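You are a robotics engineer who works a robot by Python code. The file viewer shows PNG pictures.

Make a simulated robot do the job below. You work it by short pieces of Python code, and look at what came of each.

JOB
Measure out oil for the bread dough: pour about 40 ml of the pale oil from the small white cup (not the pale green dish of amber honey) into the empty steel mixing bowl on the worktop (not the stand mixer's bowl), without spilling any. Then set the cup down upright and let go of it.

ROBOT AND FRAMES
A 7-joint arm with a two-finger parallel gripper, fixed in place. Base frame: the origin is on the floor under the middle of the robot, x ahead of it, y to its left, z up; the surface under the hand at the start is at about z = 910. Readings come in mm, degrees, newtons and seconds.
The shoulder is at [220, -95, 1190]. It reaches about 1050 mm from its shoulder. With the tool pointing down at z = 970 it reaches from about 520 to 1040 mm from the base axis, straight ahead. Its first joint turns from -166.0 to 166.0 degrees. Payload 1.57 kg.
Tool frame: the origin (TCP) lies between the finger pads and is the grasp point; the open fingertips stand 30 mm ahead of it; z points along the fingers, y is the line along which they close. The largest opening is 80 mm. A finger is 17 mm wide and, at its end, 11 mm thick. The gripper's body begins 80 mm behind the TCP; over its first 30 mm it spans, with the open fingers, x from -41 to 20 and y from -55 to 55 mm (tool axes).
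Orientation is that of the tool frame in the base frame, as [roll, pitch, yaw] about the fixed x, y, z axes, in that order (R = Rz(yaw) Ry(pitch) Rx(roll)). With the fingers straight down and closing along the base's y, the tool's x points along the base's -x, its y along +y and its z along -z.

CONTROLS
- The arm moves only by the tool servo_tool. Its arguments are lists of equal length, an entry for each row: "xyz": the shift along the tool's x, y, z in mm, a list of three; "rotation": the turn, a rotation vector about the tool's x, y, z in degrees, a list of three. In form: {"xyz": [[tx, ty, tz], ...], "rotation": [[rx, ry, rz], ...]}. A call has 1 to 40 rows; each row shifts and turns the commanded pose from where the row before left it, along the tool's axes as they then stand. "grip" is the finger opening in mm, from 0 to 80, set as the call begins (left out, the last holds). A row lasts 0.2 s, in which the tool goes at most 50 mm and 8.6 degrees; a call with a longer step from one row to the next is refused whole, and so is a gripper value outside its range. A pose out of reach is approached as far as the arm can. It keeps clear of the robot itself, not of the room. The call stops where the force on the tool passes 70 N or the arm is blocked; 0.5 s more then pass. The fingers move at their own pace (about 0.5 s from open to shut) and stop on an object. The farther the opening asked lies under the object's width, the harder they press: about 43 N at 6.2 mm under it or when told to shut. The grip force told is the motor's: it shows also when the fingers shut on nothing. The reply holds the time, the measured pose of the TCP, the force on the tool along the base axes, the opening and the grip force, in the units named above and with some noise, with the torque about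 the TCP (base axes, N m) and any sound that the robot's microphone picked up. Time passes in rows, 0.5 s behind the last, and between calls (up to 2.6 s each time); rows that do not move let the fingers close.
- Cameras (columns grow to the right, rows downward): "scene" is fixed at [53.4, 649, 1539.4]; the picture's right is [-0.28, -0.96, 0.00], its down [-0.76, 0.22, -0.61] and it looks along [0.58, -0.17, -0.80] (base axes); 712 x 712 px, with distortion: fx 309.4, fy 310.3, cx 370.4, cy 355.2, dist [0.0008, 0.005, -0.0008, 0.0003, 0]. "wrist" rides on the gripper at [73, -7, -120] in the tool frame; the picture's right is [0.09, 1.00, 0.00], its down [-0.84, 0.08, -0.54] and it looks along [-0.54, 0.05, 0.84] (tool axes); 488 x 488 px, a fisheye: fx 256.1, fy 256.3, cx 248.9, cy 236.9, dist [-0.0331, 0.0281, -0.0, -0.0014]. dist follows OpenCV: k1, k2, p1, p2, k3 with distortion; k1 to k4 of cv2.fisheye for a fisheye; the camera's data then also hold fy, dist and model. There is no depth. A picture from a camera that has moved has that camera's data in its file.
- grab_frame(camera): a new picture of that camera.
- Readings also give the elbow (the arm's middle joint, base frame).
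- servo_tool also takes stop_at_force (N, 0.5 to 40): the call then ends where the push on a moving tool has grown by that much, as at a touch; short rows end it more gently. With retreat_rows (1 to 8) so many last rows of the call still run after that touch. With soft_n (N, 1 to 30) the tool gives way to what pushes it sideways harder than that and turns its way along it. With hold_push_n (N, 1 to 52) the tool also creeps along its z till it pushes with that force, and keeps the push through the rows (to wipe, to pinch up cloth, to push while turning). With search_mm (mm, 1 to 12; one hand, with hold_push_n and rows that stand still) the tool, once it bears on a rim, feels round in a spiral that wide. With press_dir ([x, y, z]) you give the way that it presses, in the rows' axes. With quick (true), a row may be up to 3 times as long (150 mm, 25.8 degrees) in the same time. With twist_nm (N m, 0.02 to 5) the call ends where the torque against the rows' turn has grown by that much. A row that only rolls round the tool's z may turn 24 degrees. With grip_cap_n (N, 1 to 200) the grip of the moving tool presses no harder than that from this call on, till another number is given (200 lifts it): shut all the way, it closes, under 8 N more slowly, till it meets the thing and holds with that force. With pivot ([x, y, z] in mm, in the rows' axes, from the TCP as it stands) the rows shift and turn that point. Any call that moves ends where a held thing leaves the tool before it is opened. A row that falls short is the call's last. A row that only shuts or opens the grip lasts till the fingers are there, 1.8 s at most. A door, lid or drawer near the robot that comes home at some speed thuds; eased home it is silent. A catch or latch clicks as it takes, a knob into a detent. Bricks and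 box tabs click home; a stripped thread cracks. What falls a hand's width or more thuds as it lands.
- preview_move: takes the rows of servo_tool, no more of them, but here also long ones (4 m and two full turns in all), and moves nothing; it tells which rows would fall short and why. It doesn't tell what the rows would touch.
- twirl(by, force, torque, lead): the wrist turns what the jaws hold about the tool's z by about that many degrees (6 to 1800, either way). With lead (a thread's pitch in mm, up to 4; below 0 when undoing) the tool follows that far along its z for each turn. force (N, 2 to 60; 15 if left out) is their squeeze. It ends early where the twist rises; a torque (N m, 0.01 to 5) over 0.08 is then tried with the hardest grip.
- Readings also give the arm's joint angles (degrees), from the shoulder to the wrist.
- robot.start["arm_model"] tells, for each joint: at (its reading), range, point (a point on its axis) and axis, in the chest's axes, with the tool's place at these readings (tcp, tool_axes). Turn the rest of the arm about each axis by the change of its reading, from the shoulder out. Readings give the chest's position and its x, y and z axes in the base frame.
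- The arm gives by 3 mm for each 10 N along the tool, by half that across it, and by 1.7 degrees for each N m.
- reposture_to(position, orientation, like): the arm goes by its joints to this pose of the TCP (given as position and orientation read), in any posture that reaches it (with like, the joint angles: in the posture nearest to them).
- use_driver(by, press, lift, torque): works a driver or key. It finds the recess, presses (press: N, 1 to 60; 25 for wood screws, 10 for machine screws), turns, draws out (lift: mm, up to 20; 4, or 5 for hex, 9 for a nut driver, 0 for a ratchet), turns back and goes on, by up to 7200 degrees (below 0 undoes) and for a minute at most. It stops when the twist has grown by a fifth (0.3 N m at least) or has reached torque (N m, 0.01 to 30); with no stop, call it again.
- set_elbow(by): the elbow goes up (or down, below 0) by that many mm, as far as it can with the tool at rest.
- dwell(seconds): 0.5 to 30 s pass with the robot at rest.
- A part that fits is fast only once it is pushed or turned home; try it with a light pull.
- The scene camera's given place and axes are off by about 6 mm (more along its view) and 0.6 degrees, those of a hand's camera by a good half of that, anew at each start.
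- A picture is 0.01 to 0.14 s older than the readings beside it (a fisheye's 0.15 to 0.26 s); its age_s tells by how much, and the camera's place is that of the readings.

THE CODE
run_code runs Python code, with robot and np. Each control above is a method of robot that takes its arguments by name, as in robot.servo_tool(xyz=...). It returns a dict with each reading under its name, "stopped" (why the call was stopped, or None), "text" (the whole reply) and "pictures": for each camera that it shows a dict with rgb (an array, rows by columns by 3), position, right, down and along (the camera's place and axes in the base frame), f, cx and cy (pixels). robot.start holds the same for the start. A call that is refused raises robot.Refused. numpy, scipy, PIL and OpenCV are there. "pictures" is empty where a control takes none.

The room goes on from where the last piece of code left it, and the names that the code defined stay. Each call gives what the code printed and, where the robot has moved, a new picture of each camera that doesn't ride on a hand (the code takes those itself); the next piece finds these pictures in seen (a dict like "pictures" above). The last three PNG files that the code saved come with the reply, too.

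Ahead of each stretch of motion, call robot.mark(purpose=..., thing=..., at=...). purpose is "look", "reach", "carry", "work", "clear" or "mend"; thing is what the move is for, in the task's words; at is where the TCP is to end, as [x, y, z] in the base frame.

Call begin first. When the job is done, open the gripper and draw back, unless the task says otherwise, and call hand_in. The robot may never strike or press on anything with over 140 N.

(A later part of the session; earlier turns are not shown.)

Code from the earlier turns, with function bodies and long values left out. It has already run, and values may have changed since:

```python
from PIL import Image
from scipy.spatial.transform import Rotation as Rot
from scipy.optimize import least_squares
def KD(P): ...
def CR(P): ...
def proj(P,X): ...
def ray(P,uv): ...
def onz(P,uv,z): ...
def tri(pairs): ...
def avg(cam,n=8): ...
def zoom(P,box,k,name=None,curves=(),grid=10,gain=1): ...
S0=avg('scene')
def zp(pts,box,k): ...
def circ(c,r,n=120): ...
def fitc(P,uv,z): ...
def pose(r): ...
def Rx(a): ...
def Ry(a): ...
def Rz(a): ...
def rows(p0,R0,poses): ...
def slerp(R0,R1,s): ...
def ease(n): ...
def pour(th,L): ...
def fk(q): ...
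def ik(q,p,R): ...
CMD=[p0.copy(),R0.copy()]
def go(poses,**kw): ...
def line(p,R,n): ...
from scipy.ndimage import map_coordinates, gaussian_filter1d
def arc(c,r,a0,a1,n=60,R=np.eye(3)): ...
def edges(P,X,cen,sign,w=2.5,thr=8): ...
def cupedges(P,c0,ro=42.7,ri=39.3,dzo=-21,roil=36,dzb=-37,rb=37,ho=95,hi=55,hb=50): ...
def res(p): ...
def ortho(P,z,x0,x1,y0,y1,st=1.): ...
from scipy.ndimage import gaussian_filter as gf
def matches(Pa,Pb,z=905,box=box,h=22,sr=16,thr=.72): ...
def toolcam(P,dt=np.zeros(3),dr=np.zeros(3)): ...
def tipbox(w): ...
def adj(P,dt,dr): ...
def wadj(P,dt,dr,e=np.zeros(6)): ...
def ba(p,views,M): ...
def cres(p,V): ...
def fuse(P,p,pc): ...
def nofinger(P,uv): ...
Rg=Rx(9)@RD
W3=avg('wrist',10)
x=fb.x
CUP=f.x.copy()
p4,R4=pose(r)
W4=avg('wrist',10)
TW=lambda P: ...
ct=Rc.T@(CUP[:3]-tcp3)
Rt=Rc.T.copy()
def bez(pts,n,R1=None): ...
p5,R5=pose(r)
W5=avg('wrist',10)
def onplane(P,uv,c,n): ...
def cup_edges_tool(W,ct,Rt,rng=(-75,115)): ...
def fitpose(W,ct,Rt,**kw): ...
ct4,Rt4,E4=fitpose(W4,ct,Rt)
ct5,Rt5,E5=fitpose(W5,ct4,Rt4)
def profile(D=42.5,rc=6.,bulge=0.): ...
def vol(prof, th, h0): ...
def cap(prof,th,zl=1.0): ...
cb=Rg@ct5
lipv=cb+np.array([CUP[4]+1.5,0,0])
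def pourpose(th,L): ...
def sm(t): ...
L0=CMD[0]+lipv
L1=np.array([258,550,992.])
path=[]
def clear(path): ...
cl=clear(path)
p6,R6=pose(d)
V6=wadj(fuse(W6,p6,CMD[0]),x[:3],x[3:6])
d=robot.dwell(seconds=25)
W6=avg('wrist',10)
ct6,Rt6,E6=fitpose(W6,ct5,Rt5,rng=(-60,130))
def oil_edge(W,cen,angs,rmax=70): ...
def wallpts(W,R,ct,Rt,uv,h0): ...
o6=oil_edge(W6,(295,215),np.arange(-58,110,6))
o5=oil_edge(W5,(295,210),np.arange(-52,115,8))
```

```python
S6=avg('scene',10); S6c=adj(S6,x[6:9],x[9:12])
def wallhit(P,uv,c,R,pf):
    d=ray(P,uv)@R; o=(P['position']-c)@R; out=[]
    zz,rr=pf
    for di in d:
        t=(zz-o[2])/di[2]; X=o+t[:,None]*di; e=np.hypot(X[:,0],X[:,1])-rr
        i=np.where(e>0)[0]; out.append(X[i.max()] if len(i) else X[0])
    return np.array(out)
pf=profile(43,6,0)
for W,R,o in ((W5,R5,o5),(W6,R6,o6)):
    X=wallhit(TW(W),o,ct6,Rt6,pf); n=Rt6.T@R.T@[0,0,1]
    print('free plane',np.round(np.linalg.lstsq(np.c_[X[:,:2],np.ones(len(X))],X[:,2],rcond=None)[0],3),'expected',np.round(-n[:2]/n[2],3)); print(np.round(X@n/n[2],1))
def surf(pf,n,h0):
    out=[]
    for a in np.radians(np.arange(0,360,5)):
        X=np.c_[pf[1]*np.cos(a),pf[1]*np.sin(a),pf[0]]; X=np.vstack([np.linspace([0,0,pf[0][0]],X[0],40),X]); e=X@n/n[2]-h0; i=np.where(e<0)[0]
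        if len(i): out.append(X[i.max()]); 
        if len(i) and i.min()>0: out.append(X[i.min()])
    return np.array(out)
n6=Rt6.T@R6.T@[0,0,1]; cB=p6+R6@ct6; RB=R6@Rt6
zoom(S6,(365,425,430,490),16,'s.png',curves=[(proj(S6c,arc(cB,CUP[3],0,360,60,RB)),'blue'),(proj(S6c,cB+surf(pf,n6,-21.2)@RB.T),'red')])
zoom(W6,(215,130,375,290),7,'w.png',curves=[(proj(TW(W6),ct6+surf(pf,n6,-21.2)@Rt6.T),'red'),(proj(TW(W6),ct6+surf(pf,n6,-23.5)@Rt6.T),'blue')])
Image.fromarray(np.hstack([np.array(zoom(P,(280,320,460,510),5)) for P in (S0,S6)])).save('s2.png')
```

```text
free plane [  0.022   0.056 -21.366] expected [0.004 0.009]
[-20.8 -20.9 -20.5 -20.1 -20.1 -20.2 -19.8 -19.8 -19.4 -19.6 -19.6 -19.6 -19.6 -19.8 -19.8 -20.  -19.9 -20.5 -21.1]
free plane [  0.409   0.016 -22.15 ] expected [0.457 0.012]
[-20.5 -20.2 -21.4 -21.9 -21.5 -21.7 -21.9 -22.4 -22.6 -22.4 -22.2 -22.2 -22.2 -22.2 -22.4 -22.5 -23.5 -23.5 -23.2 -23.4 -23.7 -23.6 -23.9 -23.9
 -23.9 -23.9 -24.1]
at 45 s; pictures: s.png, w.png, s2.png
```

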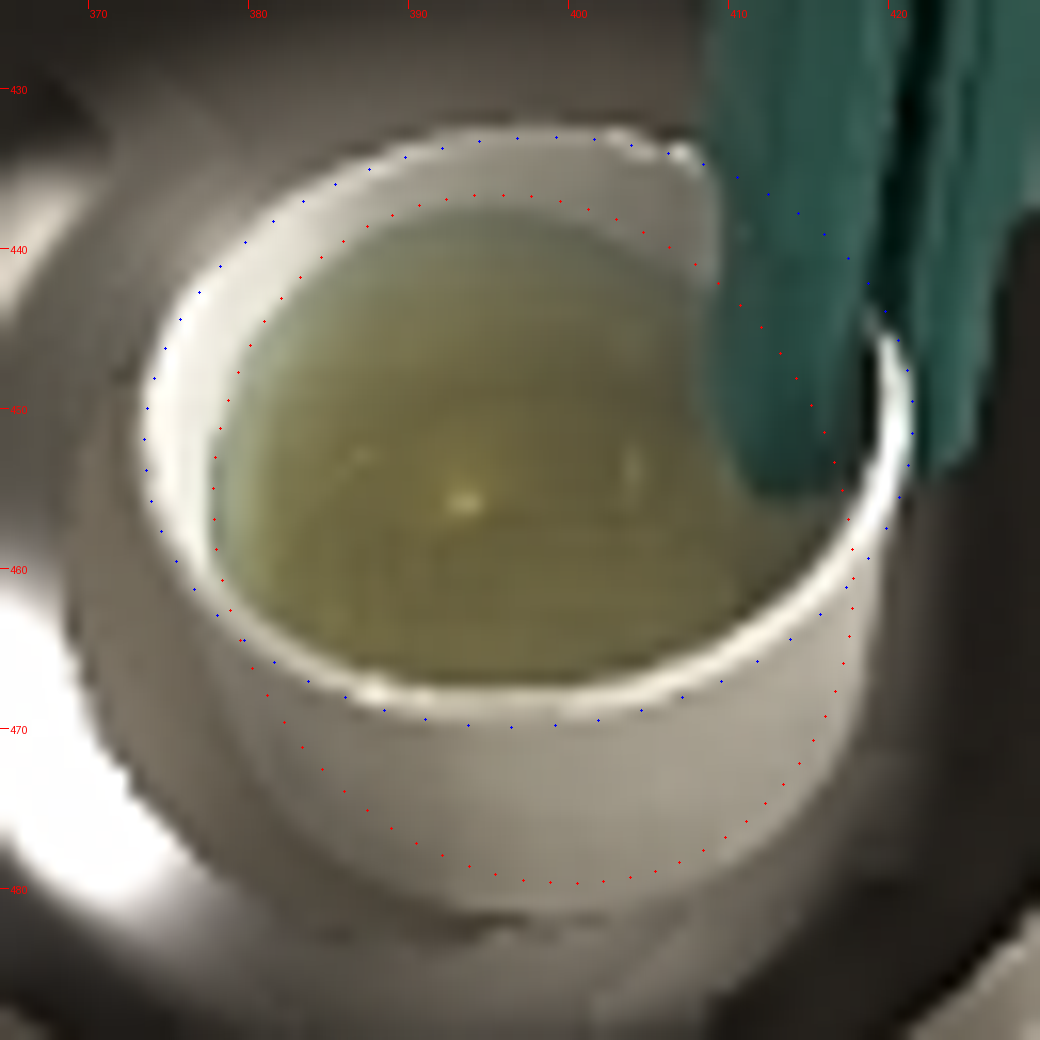

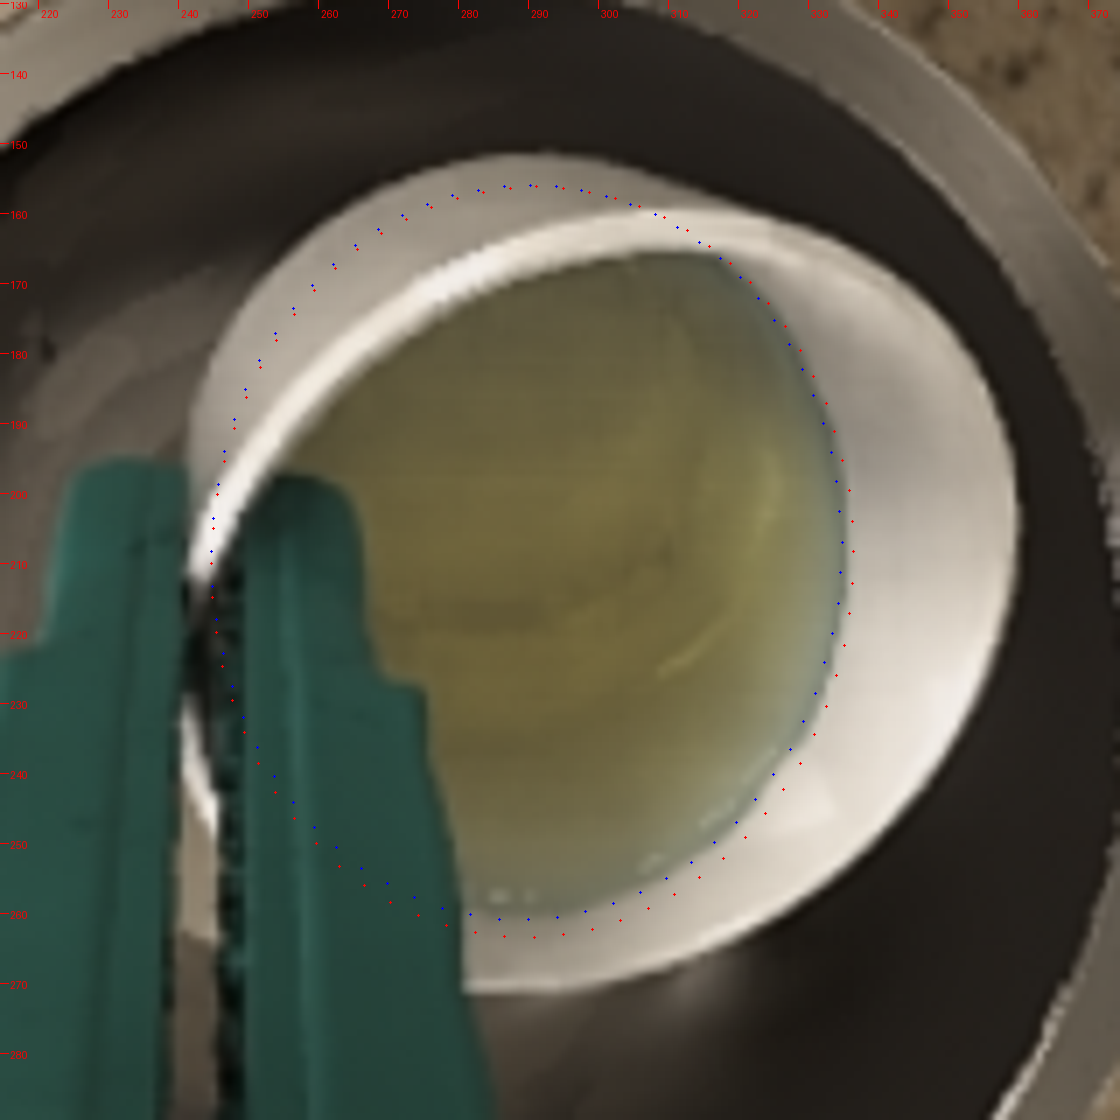

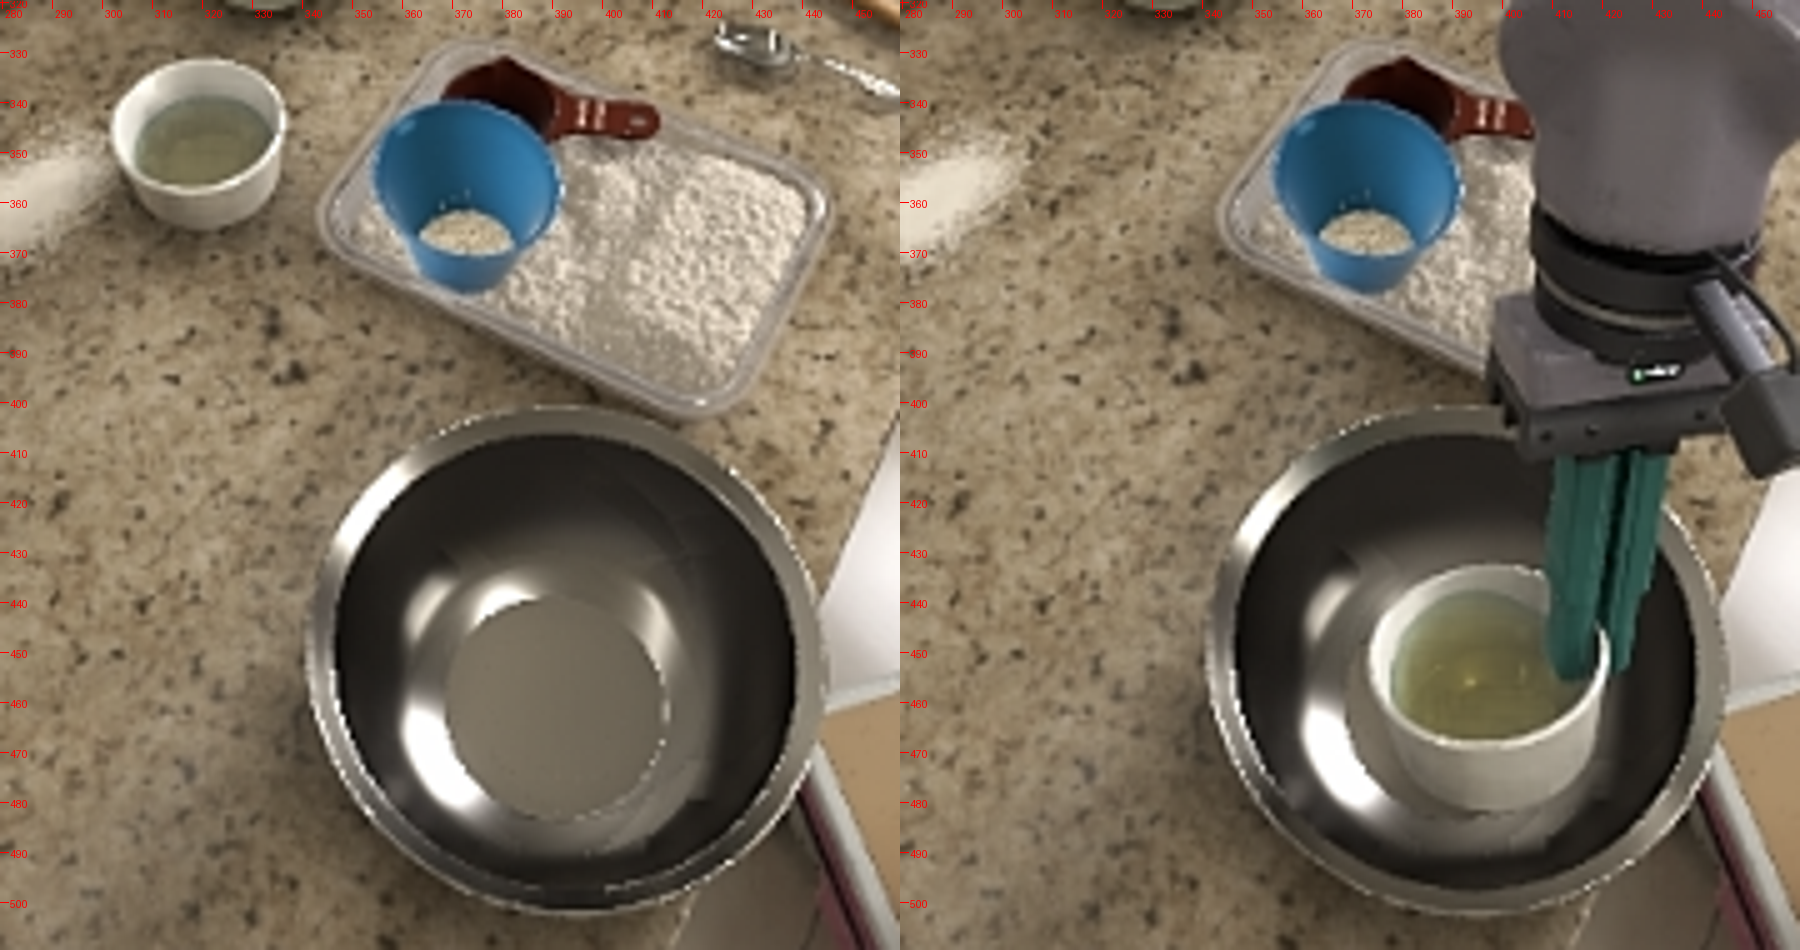

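```python
ST=[24.,L1.copy()]
def tilt(th,L,n,hold=0):
    L=np.array(L,float); path=[pourpose(ST[0]+s*(th-ST[0]),ST[1]+s*(L-ST[1])) for s in ease(n)]; path+=[path[-1]]*hold
    assert clear(path).min()>10, clear(path)
    robot.mark(purpose='work',thing='pour oil from the small white cup into the steel mixing bowl',at=path[-1][0].tolist())
    r=go(path); ST[0],ST[1]=th,L; return r
def look(r):
    p,R=pose(r); W=avg('wrist',10); S=adj(avg('scene',10),x[6:9],x[9:12])
    n=Rt6.T@R.T@[0,0,1]; th=np.degrees(np.arccos(n[2])); h0=1-(CUP[4]+.6)*np.tan(np.radians(th)); print('tilt',round(th,1),'h0 at lip',round(h0,1),'model poured',round(vol(pf,1,CUP[5])-cap(pf,th),1))
    zoom(W,(215,130,375,320),6,'w.png',curves=[(proj(TW(W),ct6+surf(pf,n,h0)@Rt6.T),'red')])
    zoom(S,(350,410,440,500),12,'s.png')
    return p,R,W,S
r=tilt(38,(252,550,985),18,12)
p7,R7,W7,S7=look(r)
```

```text
time: 51.1
position: [227.6, 507.4, 1019.6]
orientation: [171.3, -38.0, -179.9]
wrist_force: [0.0, -0.7, -0.8]
mean force: [0.1, 0.02, -1.75]
wrist_torque: [-0.07, 0.0, -0.01]
grip_width: 3.2
grip_force: 42.7
joint angles: [-54.1, 46.8, 30.6, 100.9, 15.3, 46.1, 45.4]
elbow: [401.7, 192.0, 1460.8]
joints allow a turn about the tool's z of: [210.0, -270.0]
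chest position: [221.7, 0.1, 1189.1]
chest axes: [[1.0, 0.0, -0.0008], [0.0, 1.0, -0.0008], [0.0008, 0.0008, 1.0]]
err [-0.8 -1.5 -1.6] [-0.24 -0.    0.28]
tilt 38.5 h0 at lip -30.2 model poured 26.2
at 55 s; pictures: scene, w.png, s.png
```

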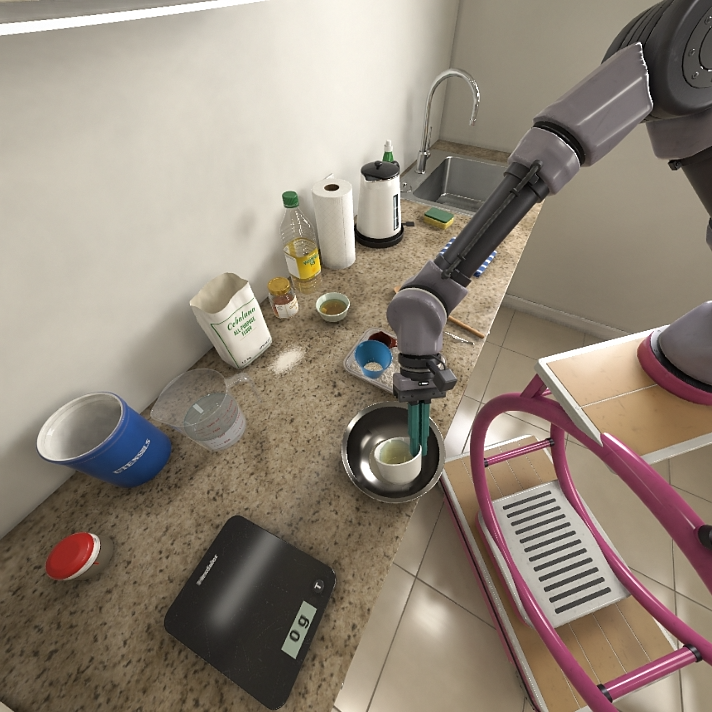

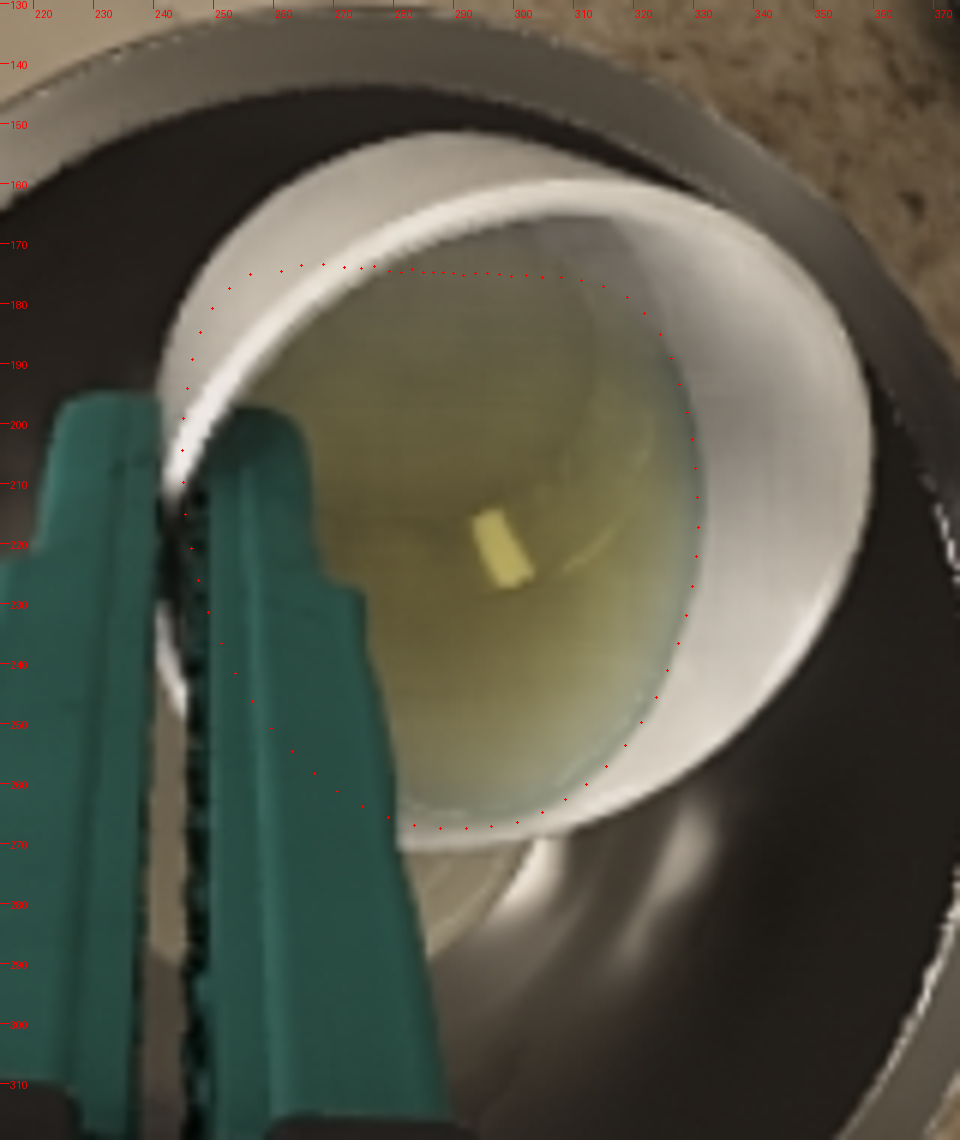

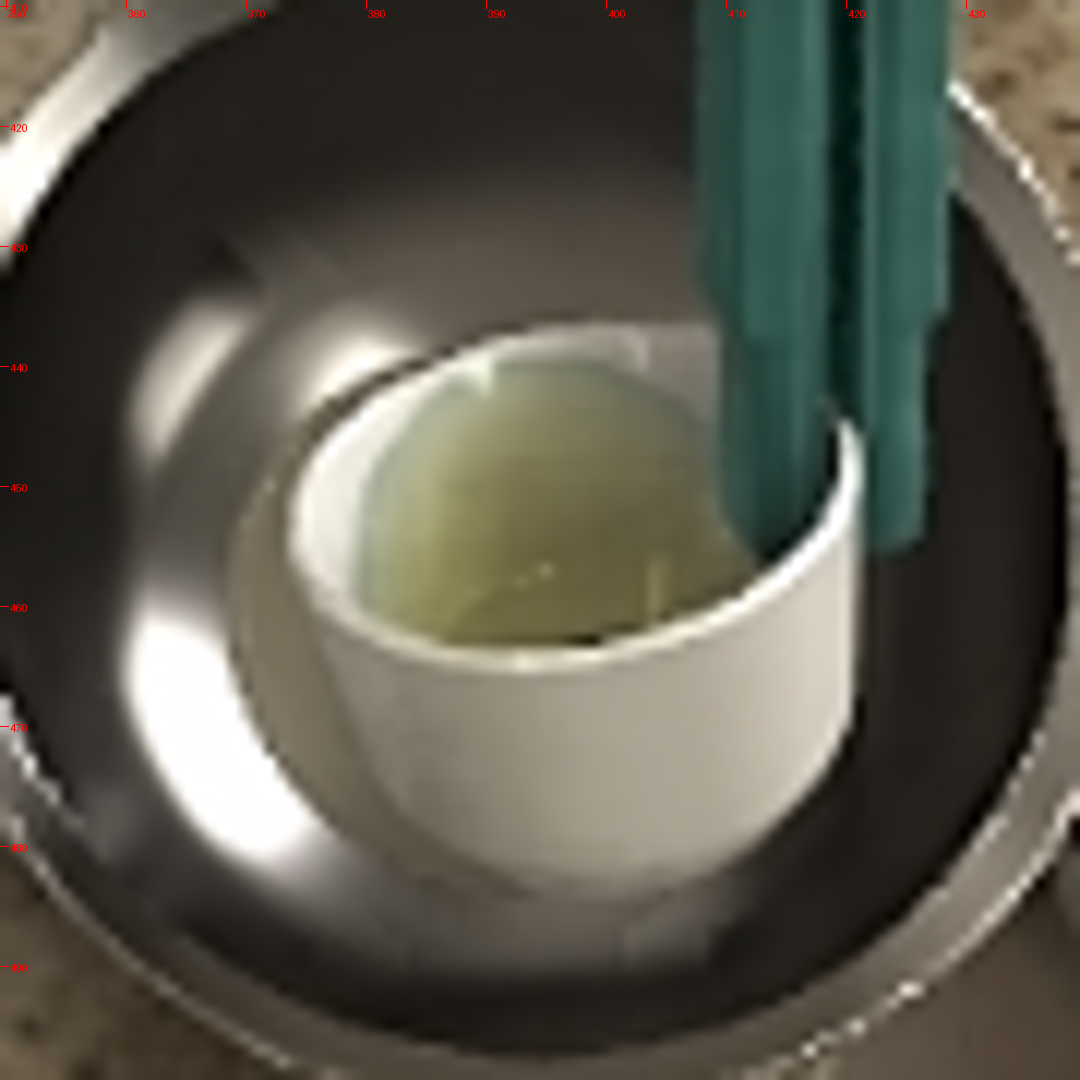

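```python
def enh(W,box,k,name,gain=14):
    g=W['rgb']@[.299,.587,.114]; h=gf(g,.7)-gf(g,3); Q=dict(W); Q['rgb']=np.repeat((128+gain*h)[...,None],3,2); return zoom(Q,box,k,name)
enh(W7,(235,145,365,300),8,'g.png')
zoom(W7,(235,145,365,300),8,'w.png',gain=1.35)
o7=oil_edge(W7,(300,235),np.arange(-52,125,6))
X=wallhit(TW(W7),o7,ct6,Rt6,pf); n7=Rt6.T@R7.T@[0,0,1]
print(np.round(np.degrees(np.arctan2(X[:,1],X[:,0])))); print(np.round(X@n7/n7[2],1))
fl7=zp([(545,245),(580,295),(595,350),(585,410),(550,465),(480,505),(400,522),(340,515)],(215,130),6)
for D in (40,43,46,49):
    X=(onplane(TW(W7),fl7,ct6-D*Rt6[:,2],Rt6[:,2])-ct6)@Rt6; print(D,np.round(np.hypot(X[:,0],X[:,1]),1),np.round(np.degrees(np.arctan2(X[:,1],X[:,0]))))
Image.fromarray(np.hstack([np.array(zoom(P,(355,435,395,492),15,gain=1.4,grid=5)) for P in (S0,S6,S7)])).save('s.png')
```

```text
[97. 90. 86. 81. 76. 71. 67. 62. 59. 56. 53. 50. 47. 44. 42. 38. 36. 33. 29. 26. 23. 19. 16. 12.  8.  4. -0. -5.]
[-28.8 -29.1 -28.  -28.2 -28.4 -29.3 -29.2 -30.2 -29.9 -30.5 -30.5 -30.2 -30.  -30.2 -29.9 -30.4 -30.3 -30.5 -30.6 -30.5 -30.4 -30.4 -30.8 -30.8
 -30.5 -30.7 -30.9 -30.9]
40 [24.5 23.4 23.  22.3 21.3 19.  19.  20.4] [152. 130. 109.  87.  63.  32.  -3. -28.]
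43 [24.3 23.9 24.1 23.9 23.3 21.1 20.7 21.5] [148. 126. 105.  84.  61.  32.   0. -23.]
46 [24.3 24.5 25.3 25.6 25.3 23.2 22.4 22.7] [144. 122. 102.  81.  60.  33.   3. -19.]
49 [24.3 25.2 26.6 27.4 27.4 25.3 24.2 24. ] [140. 118.  98.  79.  59.  33.   6. -16.]
at 55 s; pictures: g.png, w.png, s.png
```

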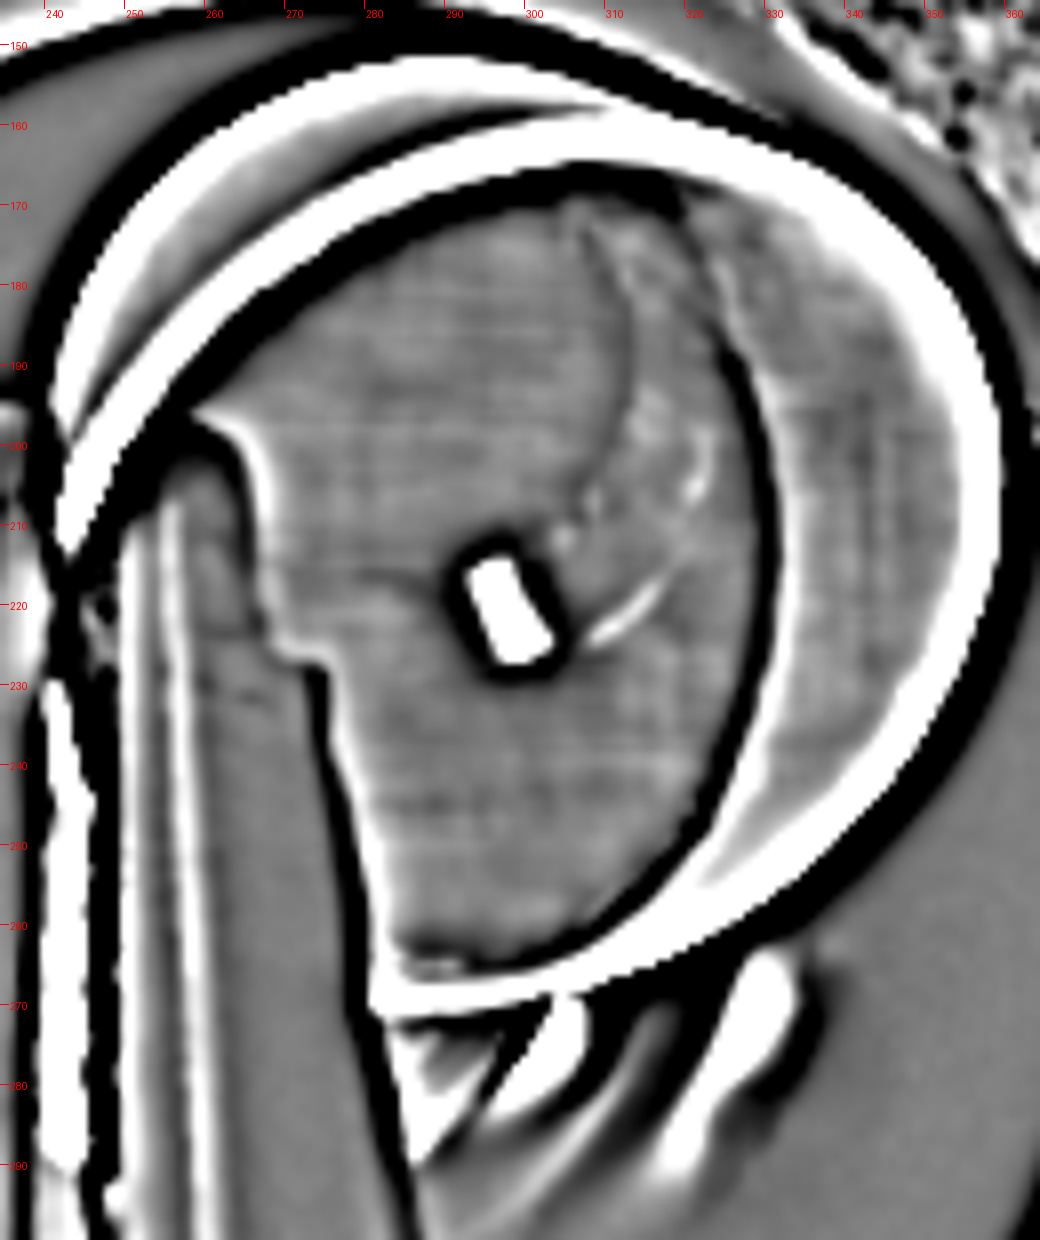

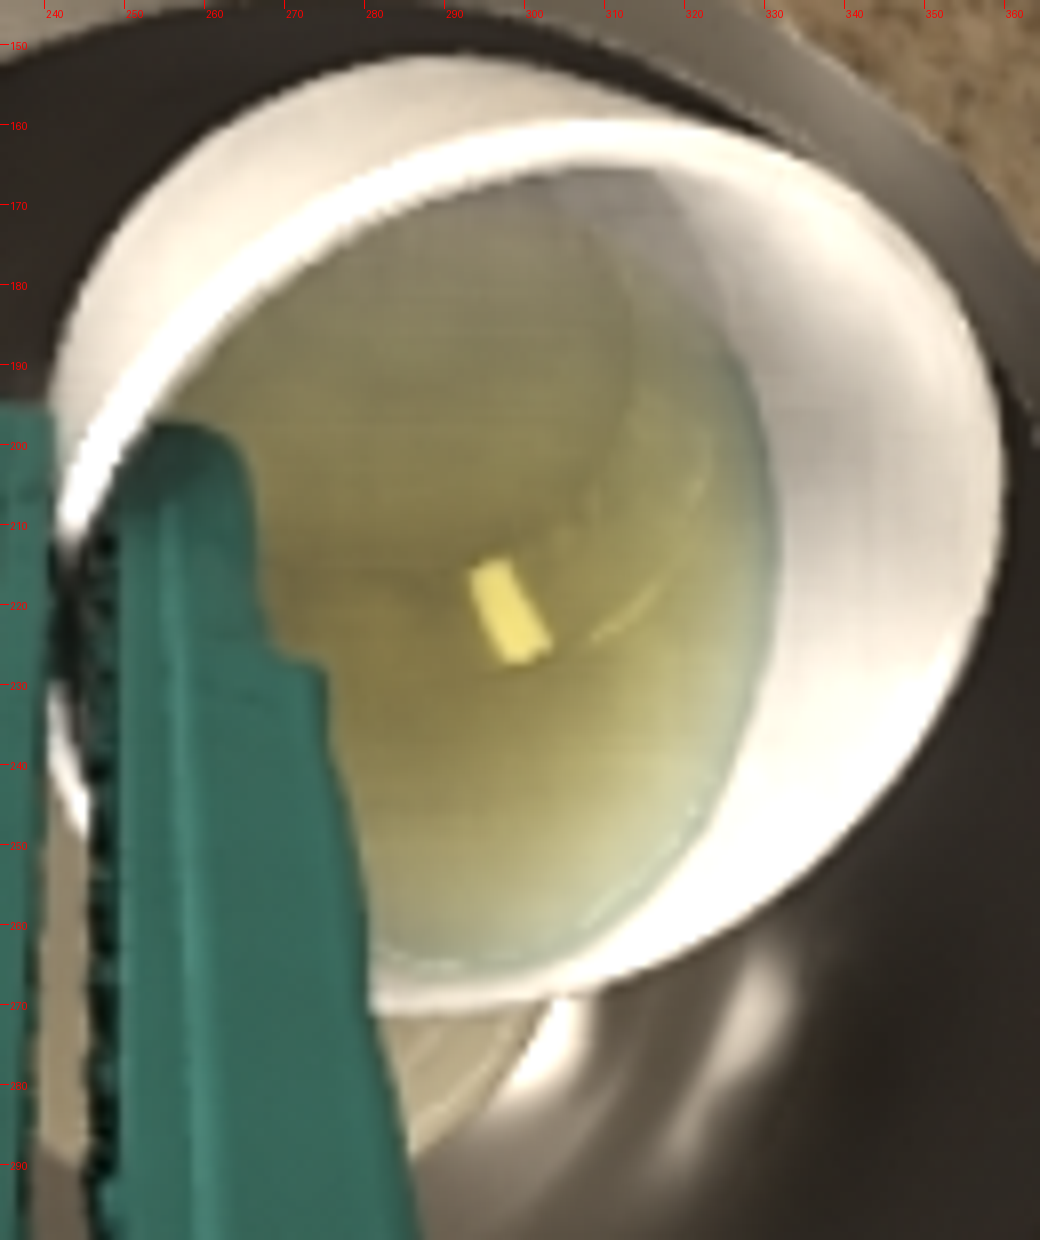

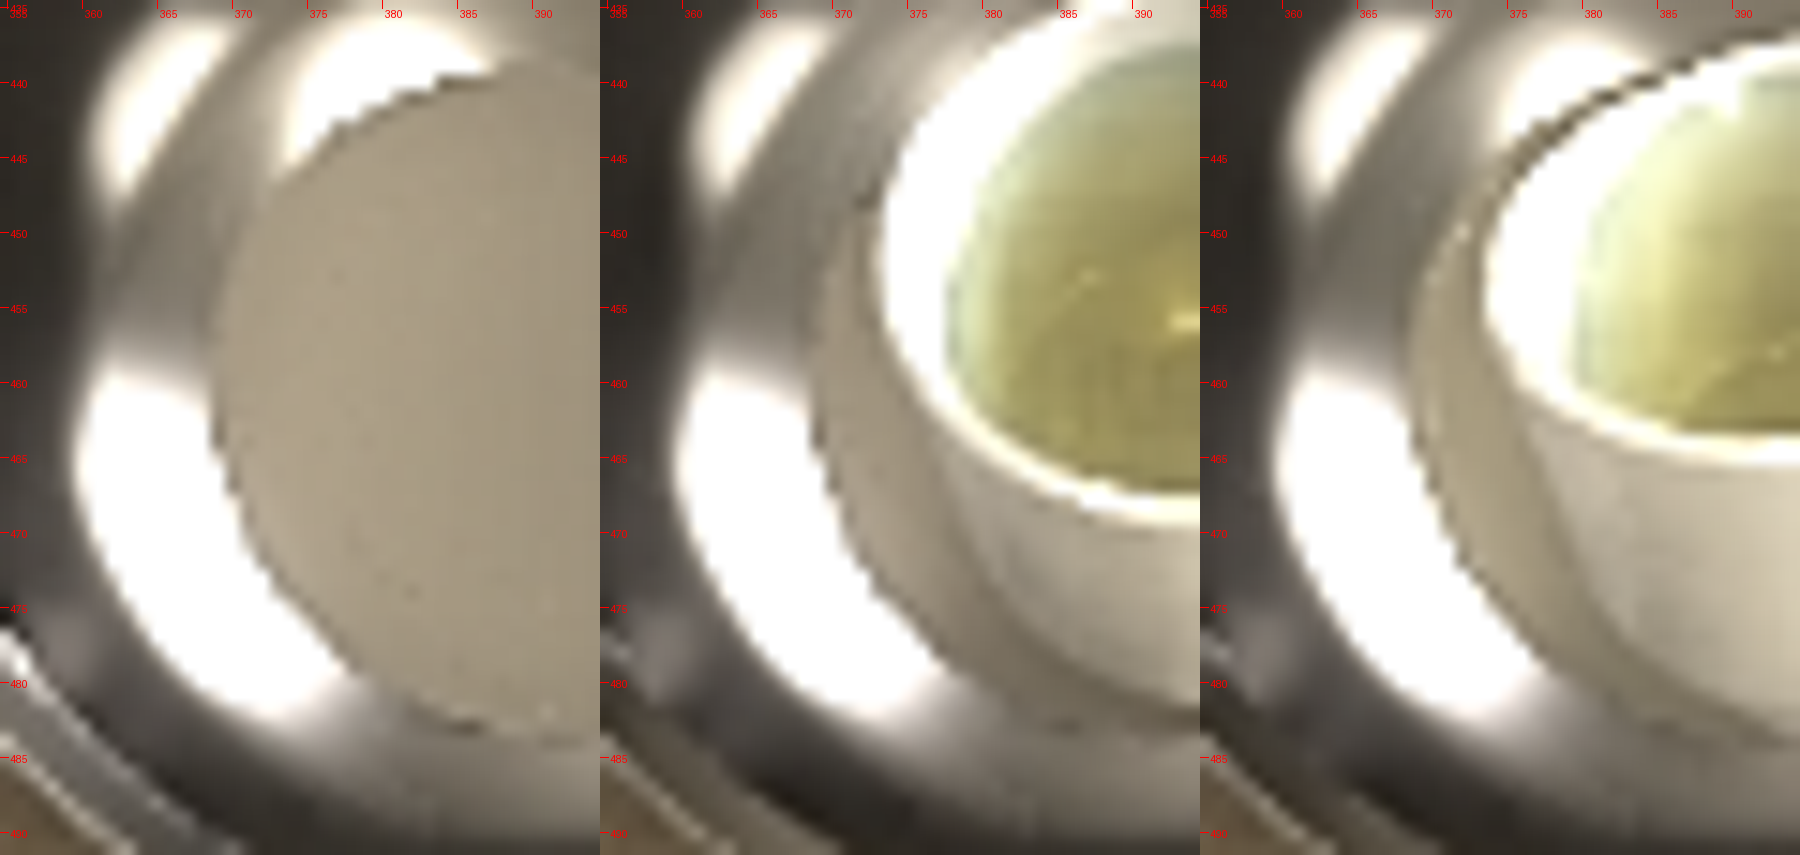

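```python
ring7=zp([(660,172),(685,205),(705,250),(722,300),(738,345)],(235,145),8)
for D in (34,37,40,43,46):
    X=(onplane(TW(W7),ring7,ct6-D*Rt6[:,2],Rt6[:,2])-ct6)@Rt6; print('ring',D,np.round(np.hypot(X[:,0],X[:,1]),1),np.round(np.degrees(np.arctan2(X[:,1],X[:,0]))),np.round(X[:,0],1))
for h in (-27,-28,-29,-30): print(h,np.round(wallpts(W7,R7,ct6,Rt6,o7[::2],h),1).T[1:])
for h in (-20,-21,-22,-23): print(h,np.round(wallpts(W6,R6,ct6,Rt6,o6[::2],h),1).T[1:])
def jr(p,sets,quad):
    c=ct6+p[3:6]; R=Rt6@Rot.from_rotvec([p[6],p[7],0],degrees=True).as_matrix(); out=[p[3:6]/.5,p[6:8]/.5,[p[2]/quad,(p[0]-35.2)/1]]
    for i,(W,Rr,o) in enumerate(sets):
        w=wallpts(W,Rr,c,R,o,p[8+i]); z=w[:,2]+20.6; out.append((w[:,1]-(p[0]+p[1]*z+p[2]*z*z/400))/.25)
    return np.concatenate(out)
for quad in (.001,1):
    g=least_squares(jr,[35,.12,0,0,0,0,0,0,-22,-29],args=([(W6,R6,o6[2:]),(W7,R7,o7)],quad),loss='soft_l1'); print(np.round(g.x,2),round(g.cost,1),np.round(np.sqrt(np.diag(np.linalg.inv(g.jac.T@g.jac))),2))
Image.fromarray(np.hstack([np.array(zoom(P,(270,150,365,280),7,gain=1.1)) for P in (W5,W6,W7)])).save('s.png')
```

```text
ring 34 [32.8 32.3 31.5 31.1 31.9] [148. 140. 130. 120. 110.] [-27.7 -24.7 -20.5 -15.5 -11. ]
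ring 37 [32.9 32.7 32.1 32.1 33.1] [145. 137. 127. 117. 107.] [-26.8 -23.8 -19.4 -14.4  -9.8]
ring 40 [33.1 33.1 32.8 33.1 34.4] [141. 134. 124. 114. 104.] [-25.9 -22.8 -18.4 -13.3  -8.6]
ring 43 [33.3 33.6 33.6 34.2 35.8] [139. 131. 121. 111. 102.] [-25.  -21.8 -17.3 -12.1  -7.4]
ring 46 [33.7 34.2 34.5 35.4 37.3] [136. 128. 118. 108.  99.] [-24.1 -20.9 -16.3 -11.   -6.1]
-27 [[ 32.8  34.   34.4  34.6  34.5  34.5  35.2  35.6  35.7  36.   36.2  36.4  36.6  36.8]
 [-30.5 -25.  -20.2 -16.3 -13.  -10.3  -7.8  -5.6  -3.6  -1.7  -0.1   1.2   2.    2.3]]
-28 [[ 33.2  34.5  34.9  35.2  35.1  35.1  35.8  36.3  36.3  36.6  36.8  37.   37.2  37.3]
 [-31.2 -25.7 -20.9 -17.  -13.7 -10.9  -8.4  -6.2  -4.2  -2.3  -0.7   0.6   1.5   1.7]]
-29 [[ 33.6  34.9  35.5  35.7  35.7  35.7  36.4  36.9  37.   37.2  37.4  37.6  37.7  37.8]
 [-31.9 -26.4 -21.6 -17.6 -14.3 -11.6  -9.1  -6.8  -4.8  -2.9  -1.3  -0.    0.9   1.1]]
-30 [[ 34.   35.4  36.   36.3  36.2  36.3  37.1  37.5  37.6  37.8  38.   38.1  38.3  38.3]
 [-32.6 -27.1 -22.3 -18.3 -15.  -12.2  -9.7  -7.4  -5.4  -3.5  -1.9  -0.6   0.3   0.5]]
-20 [[ 33.4  33.5  33.7  33.9  33.8  34.2  34.5  34.8  34.1  34.7  34.5  34.7  35.   35.2]
 [-31.3 -28.6 -25.7 -22.8 -20.  -17.3 -14.7 -12.2 -10.1  -8.   -6.3  -5.   -4.1  -4. ]]
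-21 [[ 33.5  33.7  34.   34.3  34.3  34.8  35.2  35.5  34.8  35.4  35.2  35.4  35.7  35.8]
 [-32.2 -29.5 -26.6 -23.7 -20.8 -18.1 -15.5 -13.  -10.9  -8.7  -7.1  -5.7  -4.8  -4.7]]
-22 [[ 33.6  34.   34.4  34.8  34.9  35.4  35.8  36.2  35.5  36.2  36.   36.1  36.3  36.4]
 [-33.1 -30.3 -27.4 -24.5 -21.6 -18.9 -16.2 -13.8 -11.7  -9.4  -7.8  -6.4  -5.6  -5.4]]
-23 [[ 33.7  34.2  34.7  35.2  35.4  36.   36.5  36.8  36.2  36.9  36.7  36.8  37.   37. ]
 [-33.9 -31.2 -28.3 -25.3 -22.4 -19.7 -17.  -14.5 -12.4 -10.2  -8.5  -7.2  -6.3  -6.2]]
[ 35.15   0.15   0.     0.47   0.38   0.04   0.44  -0.12 -23.05 -29.91] 19.5 [0.59 0.02 0.   0.58 0.5  0.5  0.68 0.49 1.3  1.38]
[ 35.09   0.15   0.07   0.46   0.4    0.04   0.41  -0.15 -22.98 -29.83] 19.5 [0.68 0.03 0.38 0.59 0.52 0.5  0.68 0.52 1.37 1.46]
at 55 s; pictures: s.png
```

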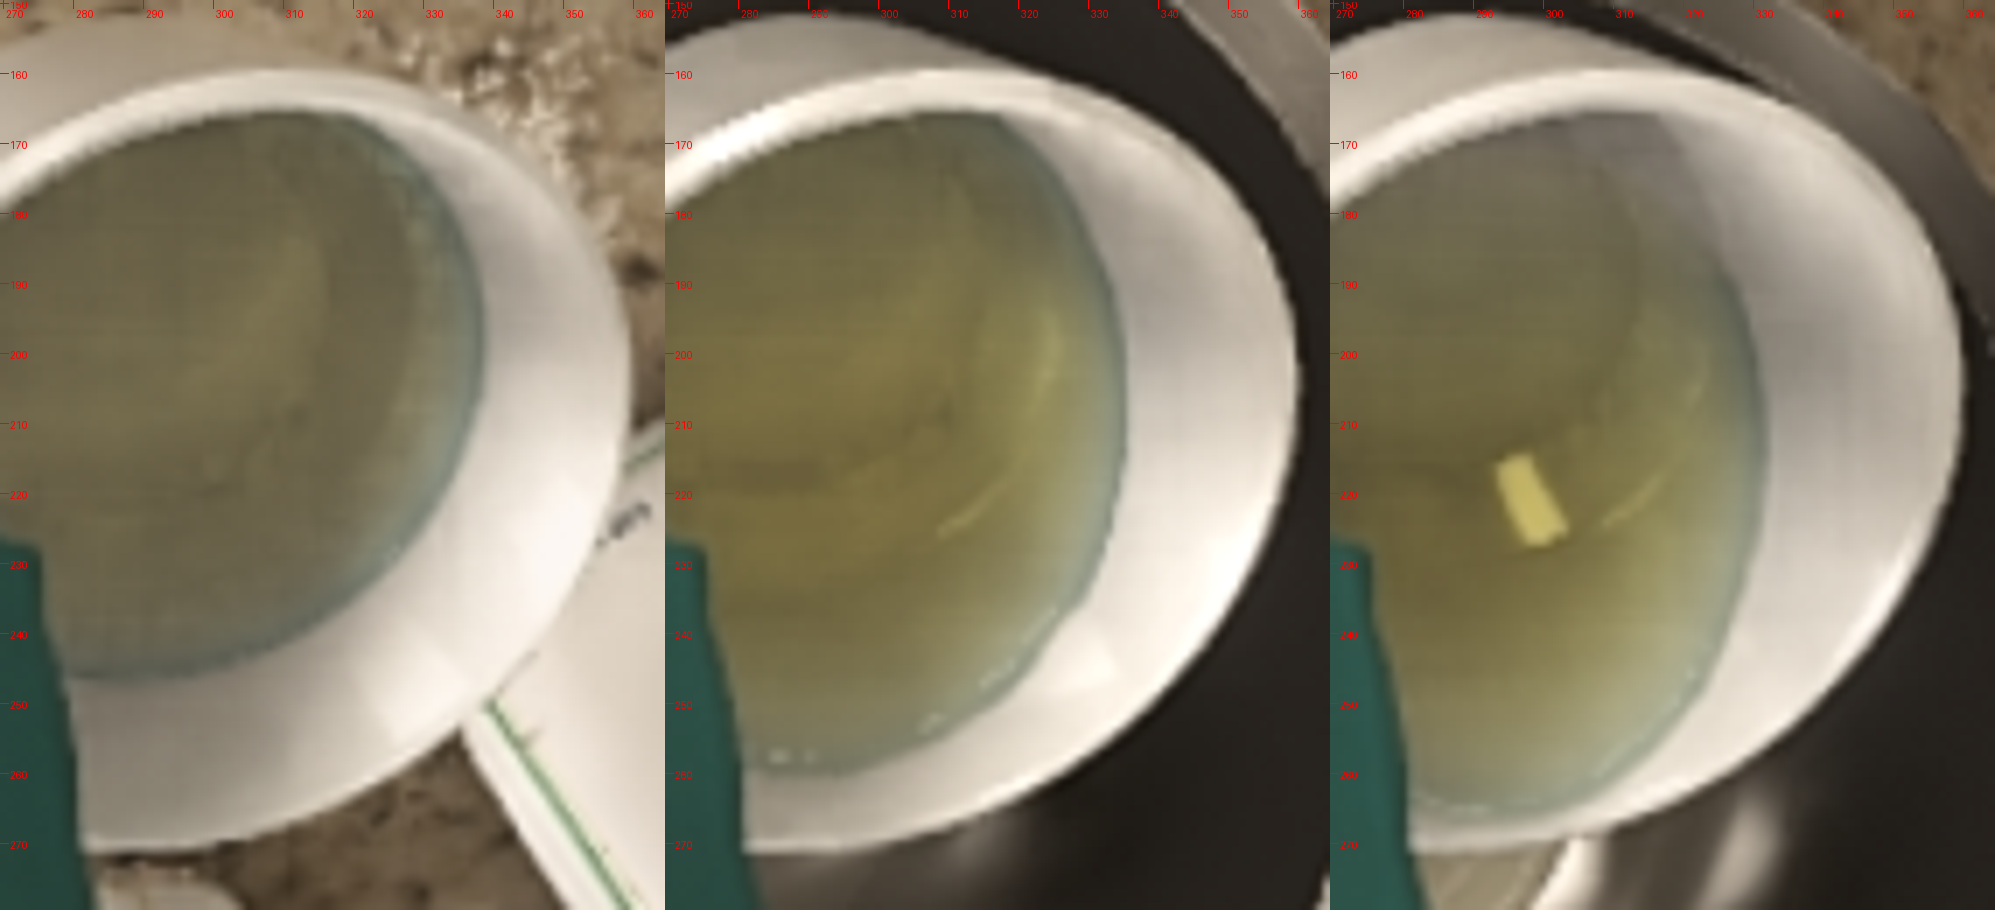

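```python
d=robot.dwell(seconds=25); F38=d['mean force']; print(F38,d['orientation'])
W7b=avg('wrist',10); o7b=oil_edge(W7b,(300,235),np.arange(-52,125,6))
gx=g.x.copy(); cJ=ct6+gx[3:6]; RJ=Rt6@Rot.from_rotvec([gx[6],gx[7],0],degrees=True).as_matrix()
def mk(pts):
    pts=np.array(pts,float); z=np.linspace(pts[0,0],2,400); return z,np.interp(z,pts[:,0],pts[:,1])
pA=mk([(-39.5,32.3),(2,38.55)]); pB=mk([(-45.5,24.5),(-42,30),(-38,32.5),(2,38.55)])
def lev(W,R,o,pf=pB):
    X=wallhit(TW(W),o,cJ,RJ,pf); n=RJ.T@R.T@[0,0,1]; h=X@n/n[2]; return round(np.degrees(np.arccos(n[2])),2),round(np.median(h),2),round(h.std(),2)
LV=[lev(W5,R5,o5),lev(W6,R6,o6[2:]),lev(W7,R7,o7),lev(W7b,R7,o7b)]; print(LV)
for q in (pA,pB):
    vs=[vol(q,max(t,.5),h) for t,h,_ in LV]; zl=LV[3][1]+38.5*np.tan(np.radians(LV[3][0]))
    print(np.round(vs,1),[(t,round(float(vs[1]-vol(q,t+.4,zl-38.5*np.tan(np.radians(t+.4)))),1)) for t in range(43,52)])
V7=wadj(fuse(W7b,p7,CMD[0]),x[:3],x[3:6])
zoom(W7b,(225,255,325,305),12,'w.png',curves=[(proj(V7,circ((240,551,907),45.3)),'red')],gain=1.4,grid=5)
```

```text
[0.01, 0.0, -1.65] [171.3, -38.0, -179.9]
code26:9: RuntimeWarning: invalid value encountered in arccos
  X=wallhit(TW(W),o,cJ,RJ,pf); n=RJ.T@R.T@[0,0,1]; h=X@n/n[2]; return round(np.degrees(np.arccos(n[2])),2),round(np.median(h),2),round(h.std(),2)
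[(np.float64(nan), np.float64(-20.09), np.float64(1.13)), (np.float64(24.39), np.float64(-23.12), np.float64(0.35)), (np.float64(38.39), np.float64(-29.94), np.float64(0.42)), (np.float64(38.39), np.float64(-30.91), np.float64(0.38))]
[ nan 59.9 43.7 40.9] [(43, 28.8), (44, 30.5), (45, 32.1), (46, 33.7), (47, 35.2), (48, 36.6), (49, 37.9), (50, 39.3), (51, 40.5)]
[ nan 75.4 56.5 53.4] [(43, 34.5), (44, 36.7), (45, 38.9), (46, 40.9), (47, 42.9), (48, 44.7), (49, 46.5), (50, 48.3), (51, 49.9)]
at 83 s; pictures: scene, w.png
```

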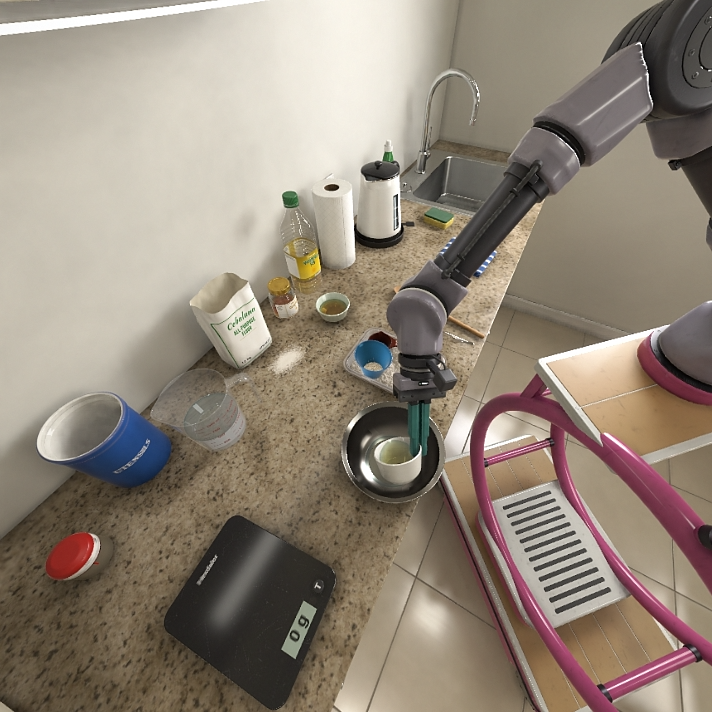

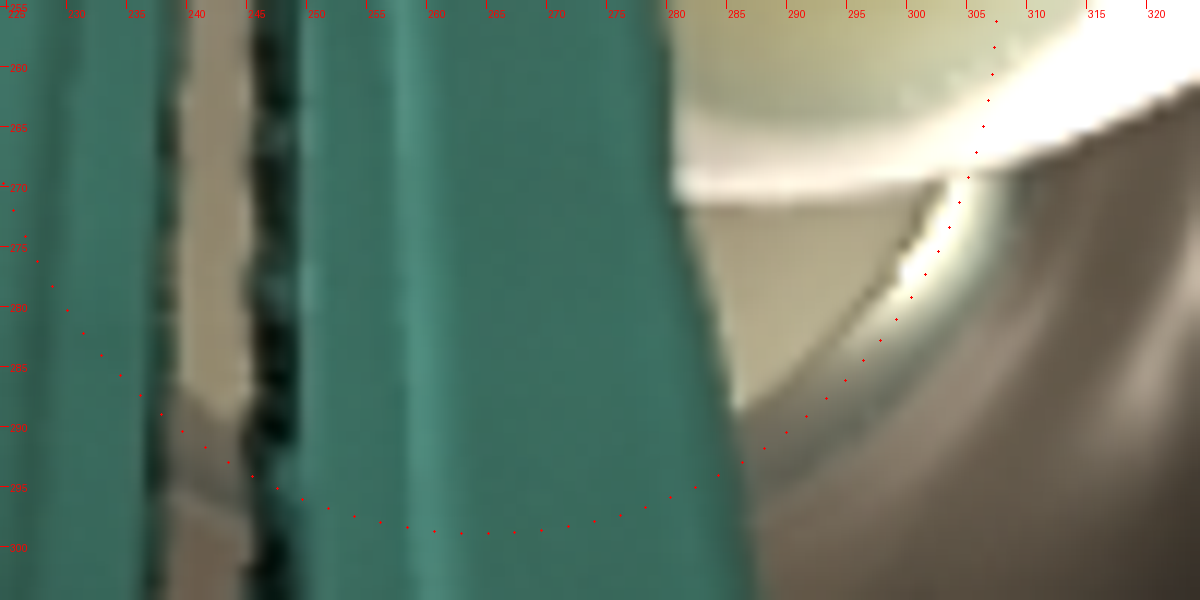

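```python
RJ=Rot.from_matrix(RJ).as_matrix()
W7c=avg('wrist',40)
bx=(265,160,340,235)
ims=[np.array(enh(W,bx,8,None,22)) for W in (W4,W6,W7c)]
ims2=[]
for W in (W4,W6,W7c):
    Q=dict(W); Q['rgb']=(W['rgb']-55)*3; ims2.append(np.array(zoom(Q,bx,8)))
Image.fromarray(np.vstack([np.hstack(ims),np.hstack(ims2)])).save('g.png')
S7b=adj(avg('scene',20),x[6:9],x[9:12]); zoom(S7b,(355,425,430,495),14,'s.png',gain=1.3,grid=5)
print(lev(W5,R5,o5))
```

```text
(np.float64(0.16), np.float64(-20.09), np.float64(1.11))
at 83 s; pictures: g.png, s.png
```

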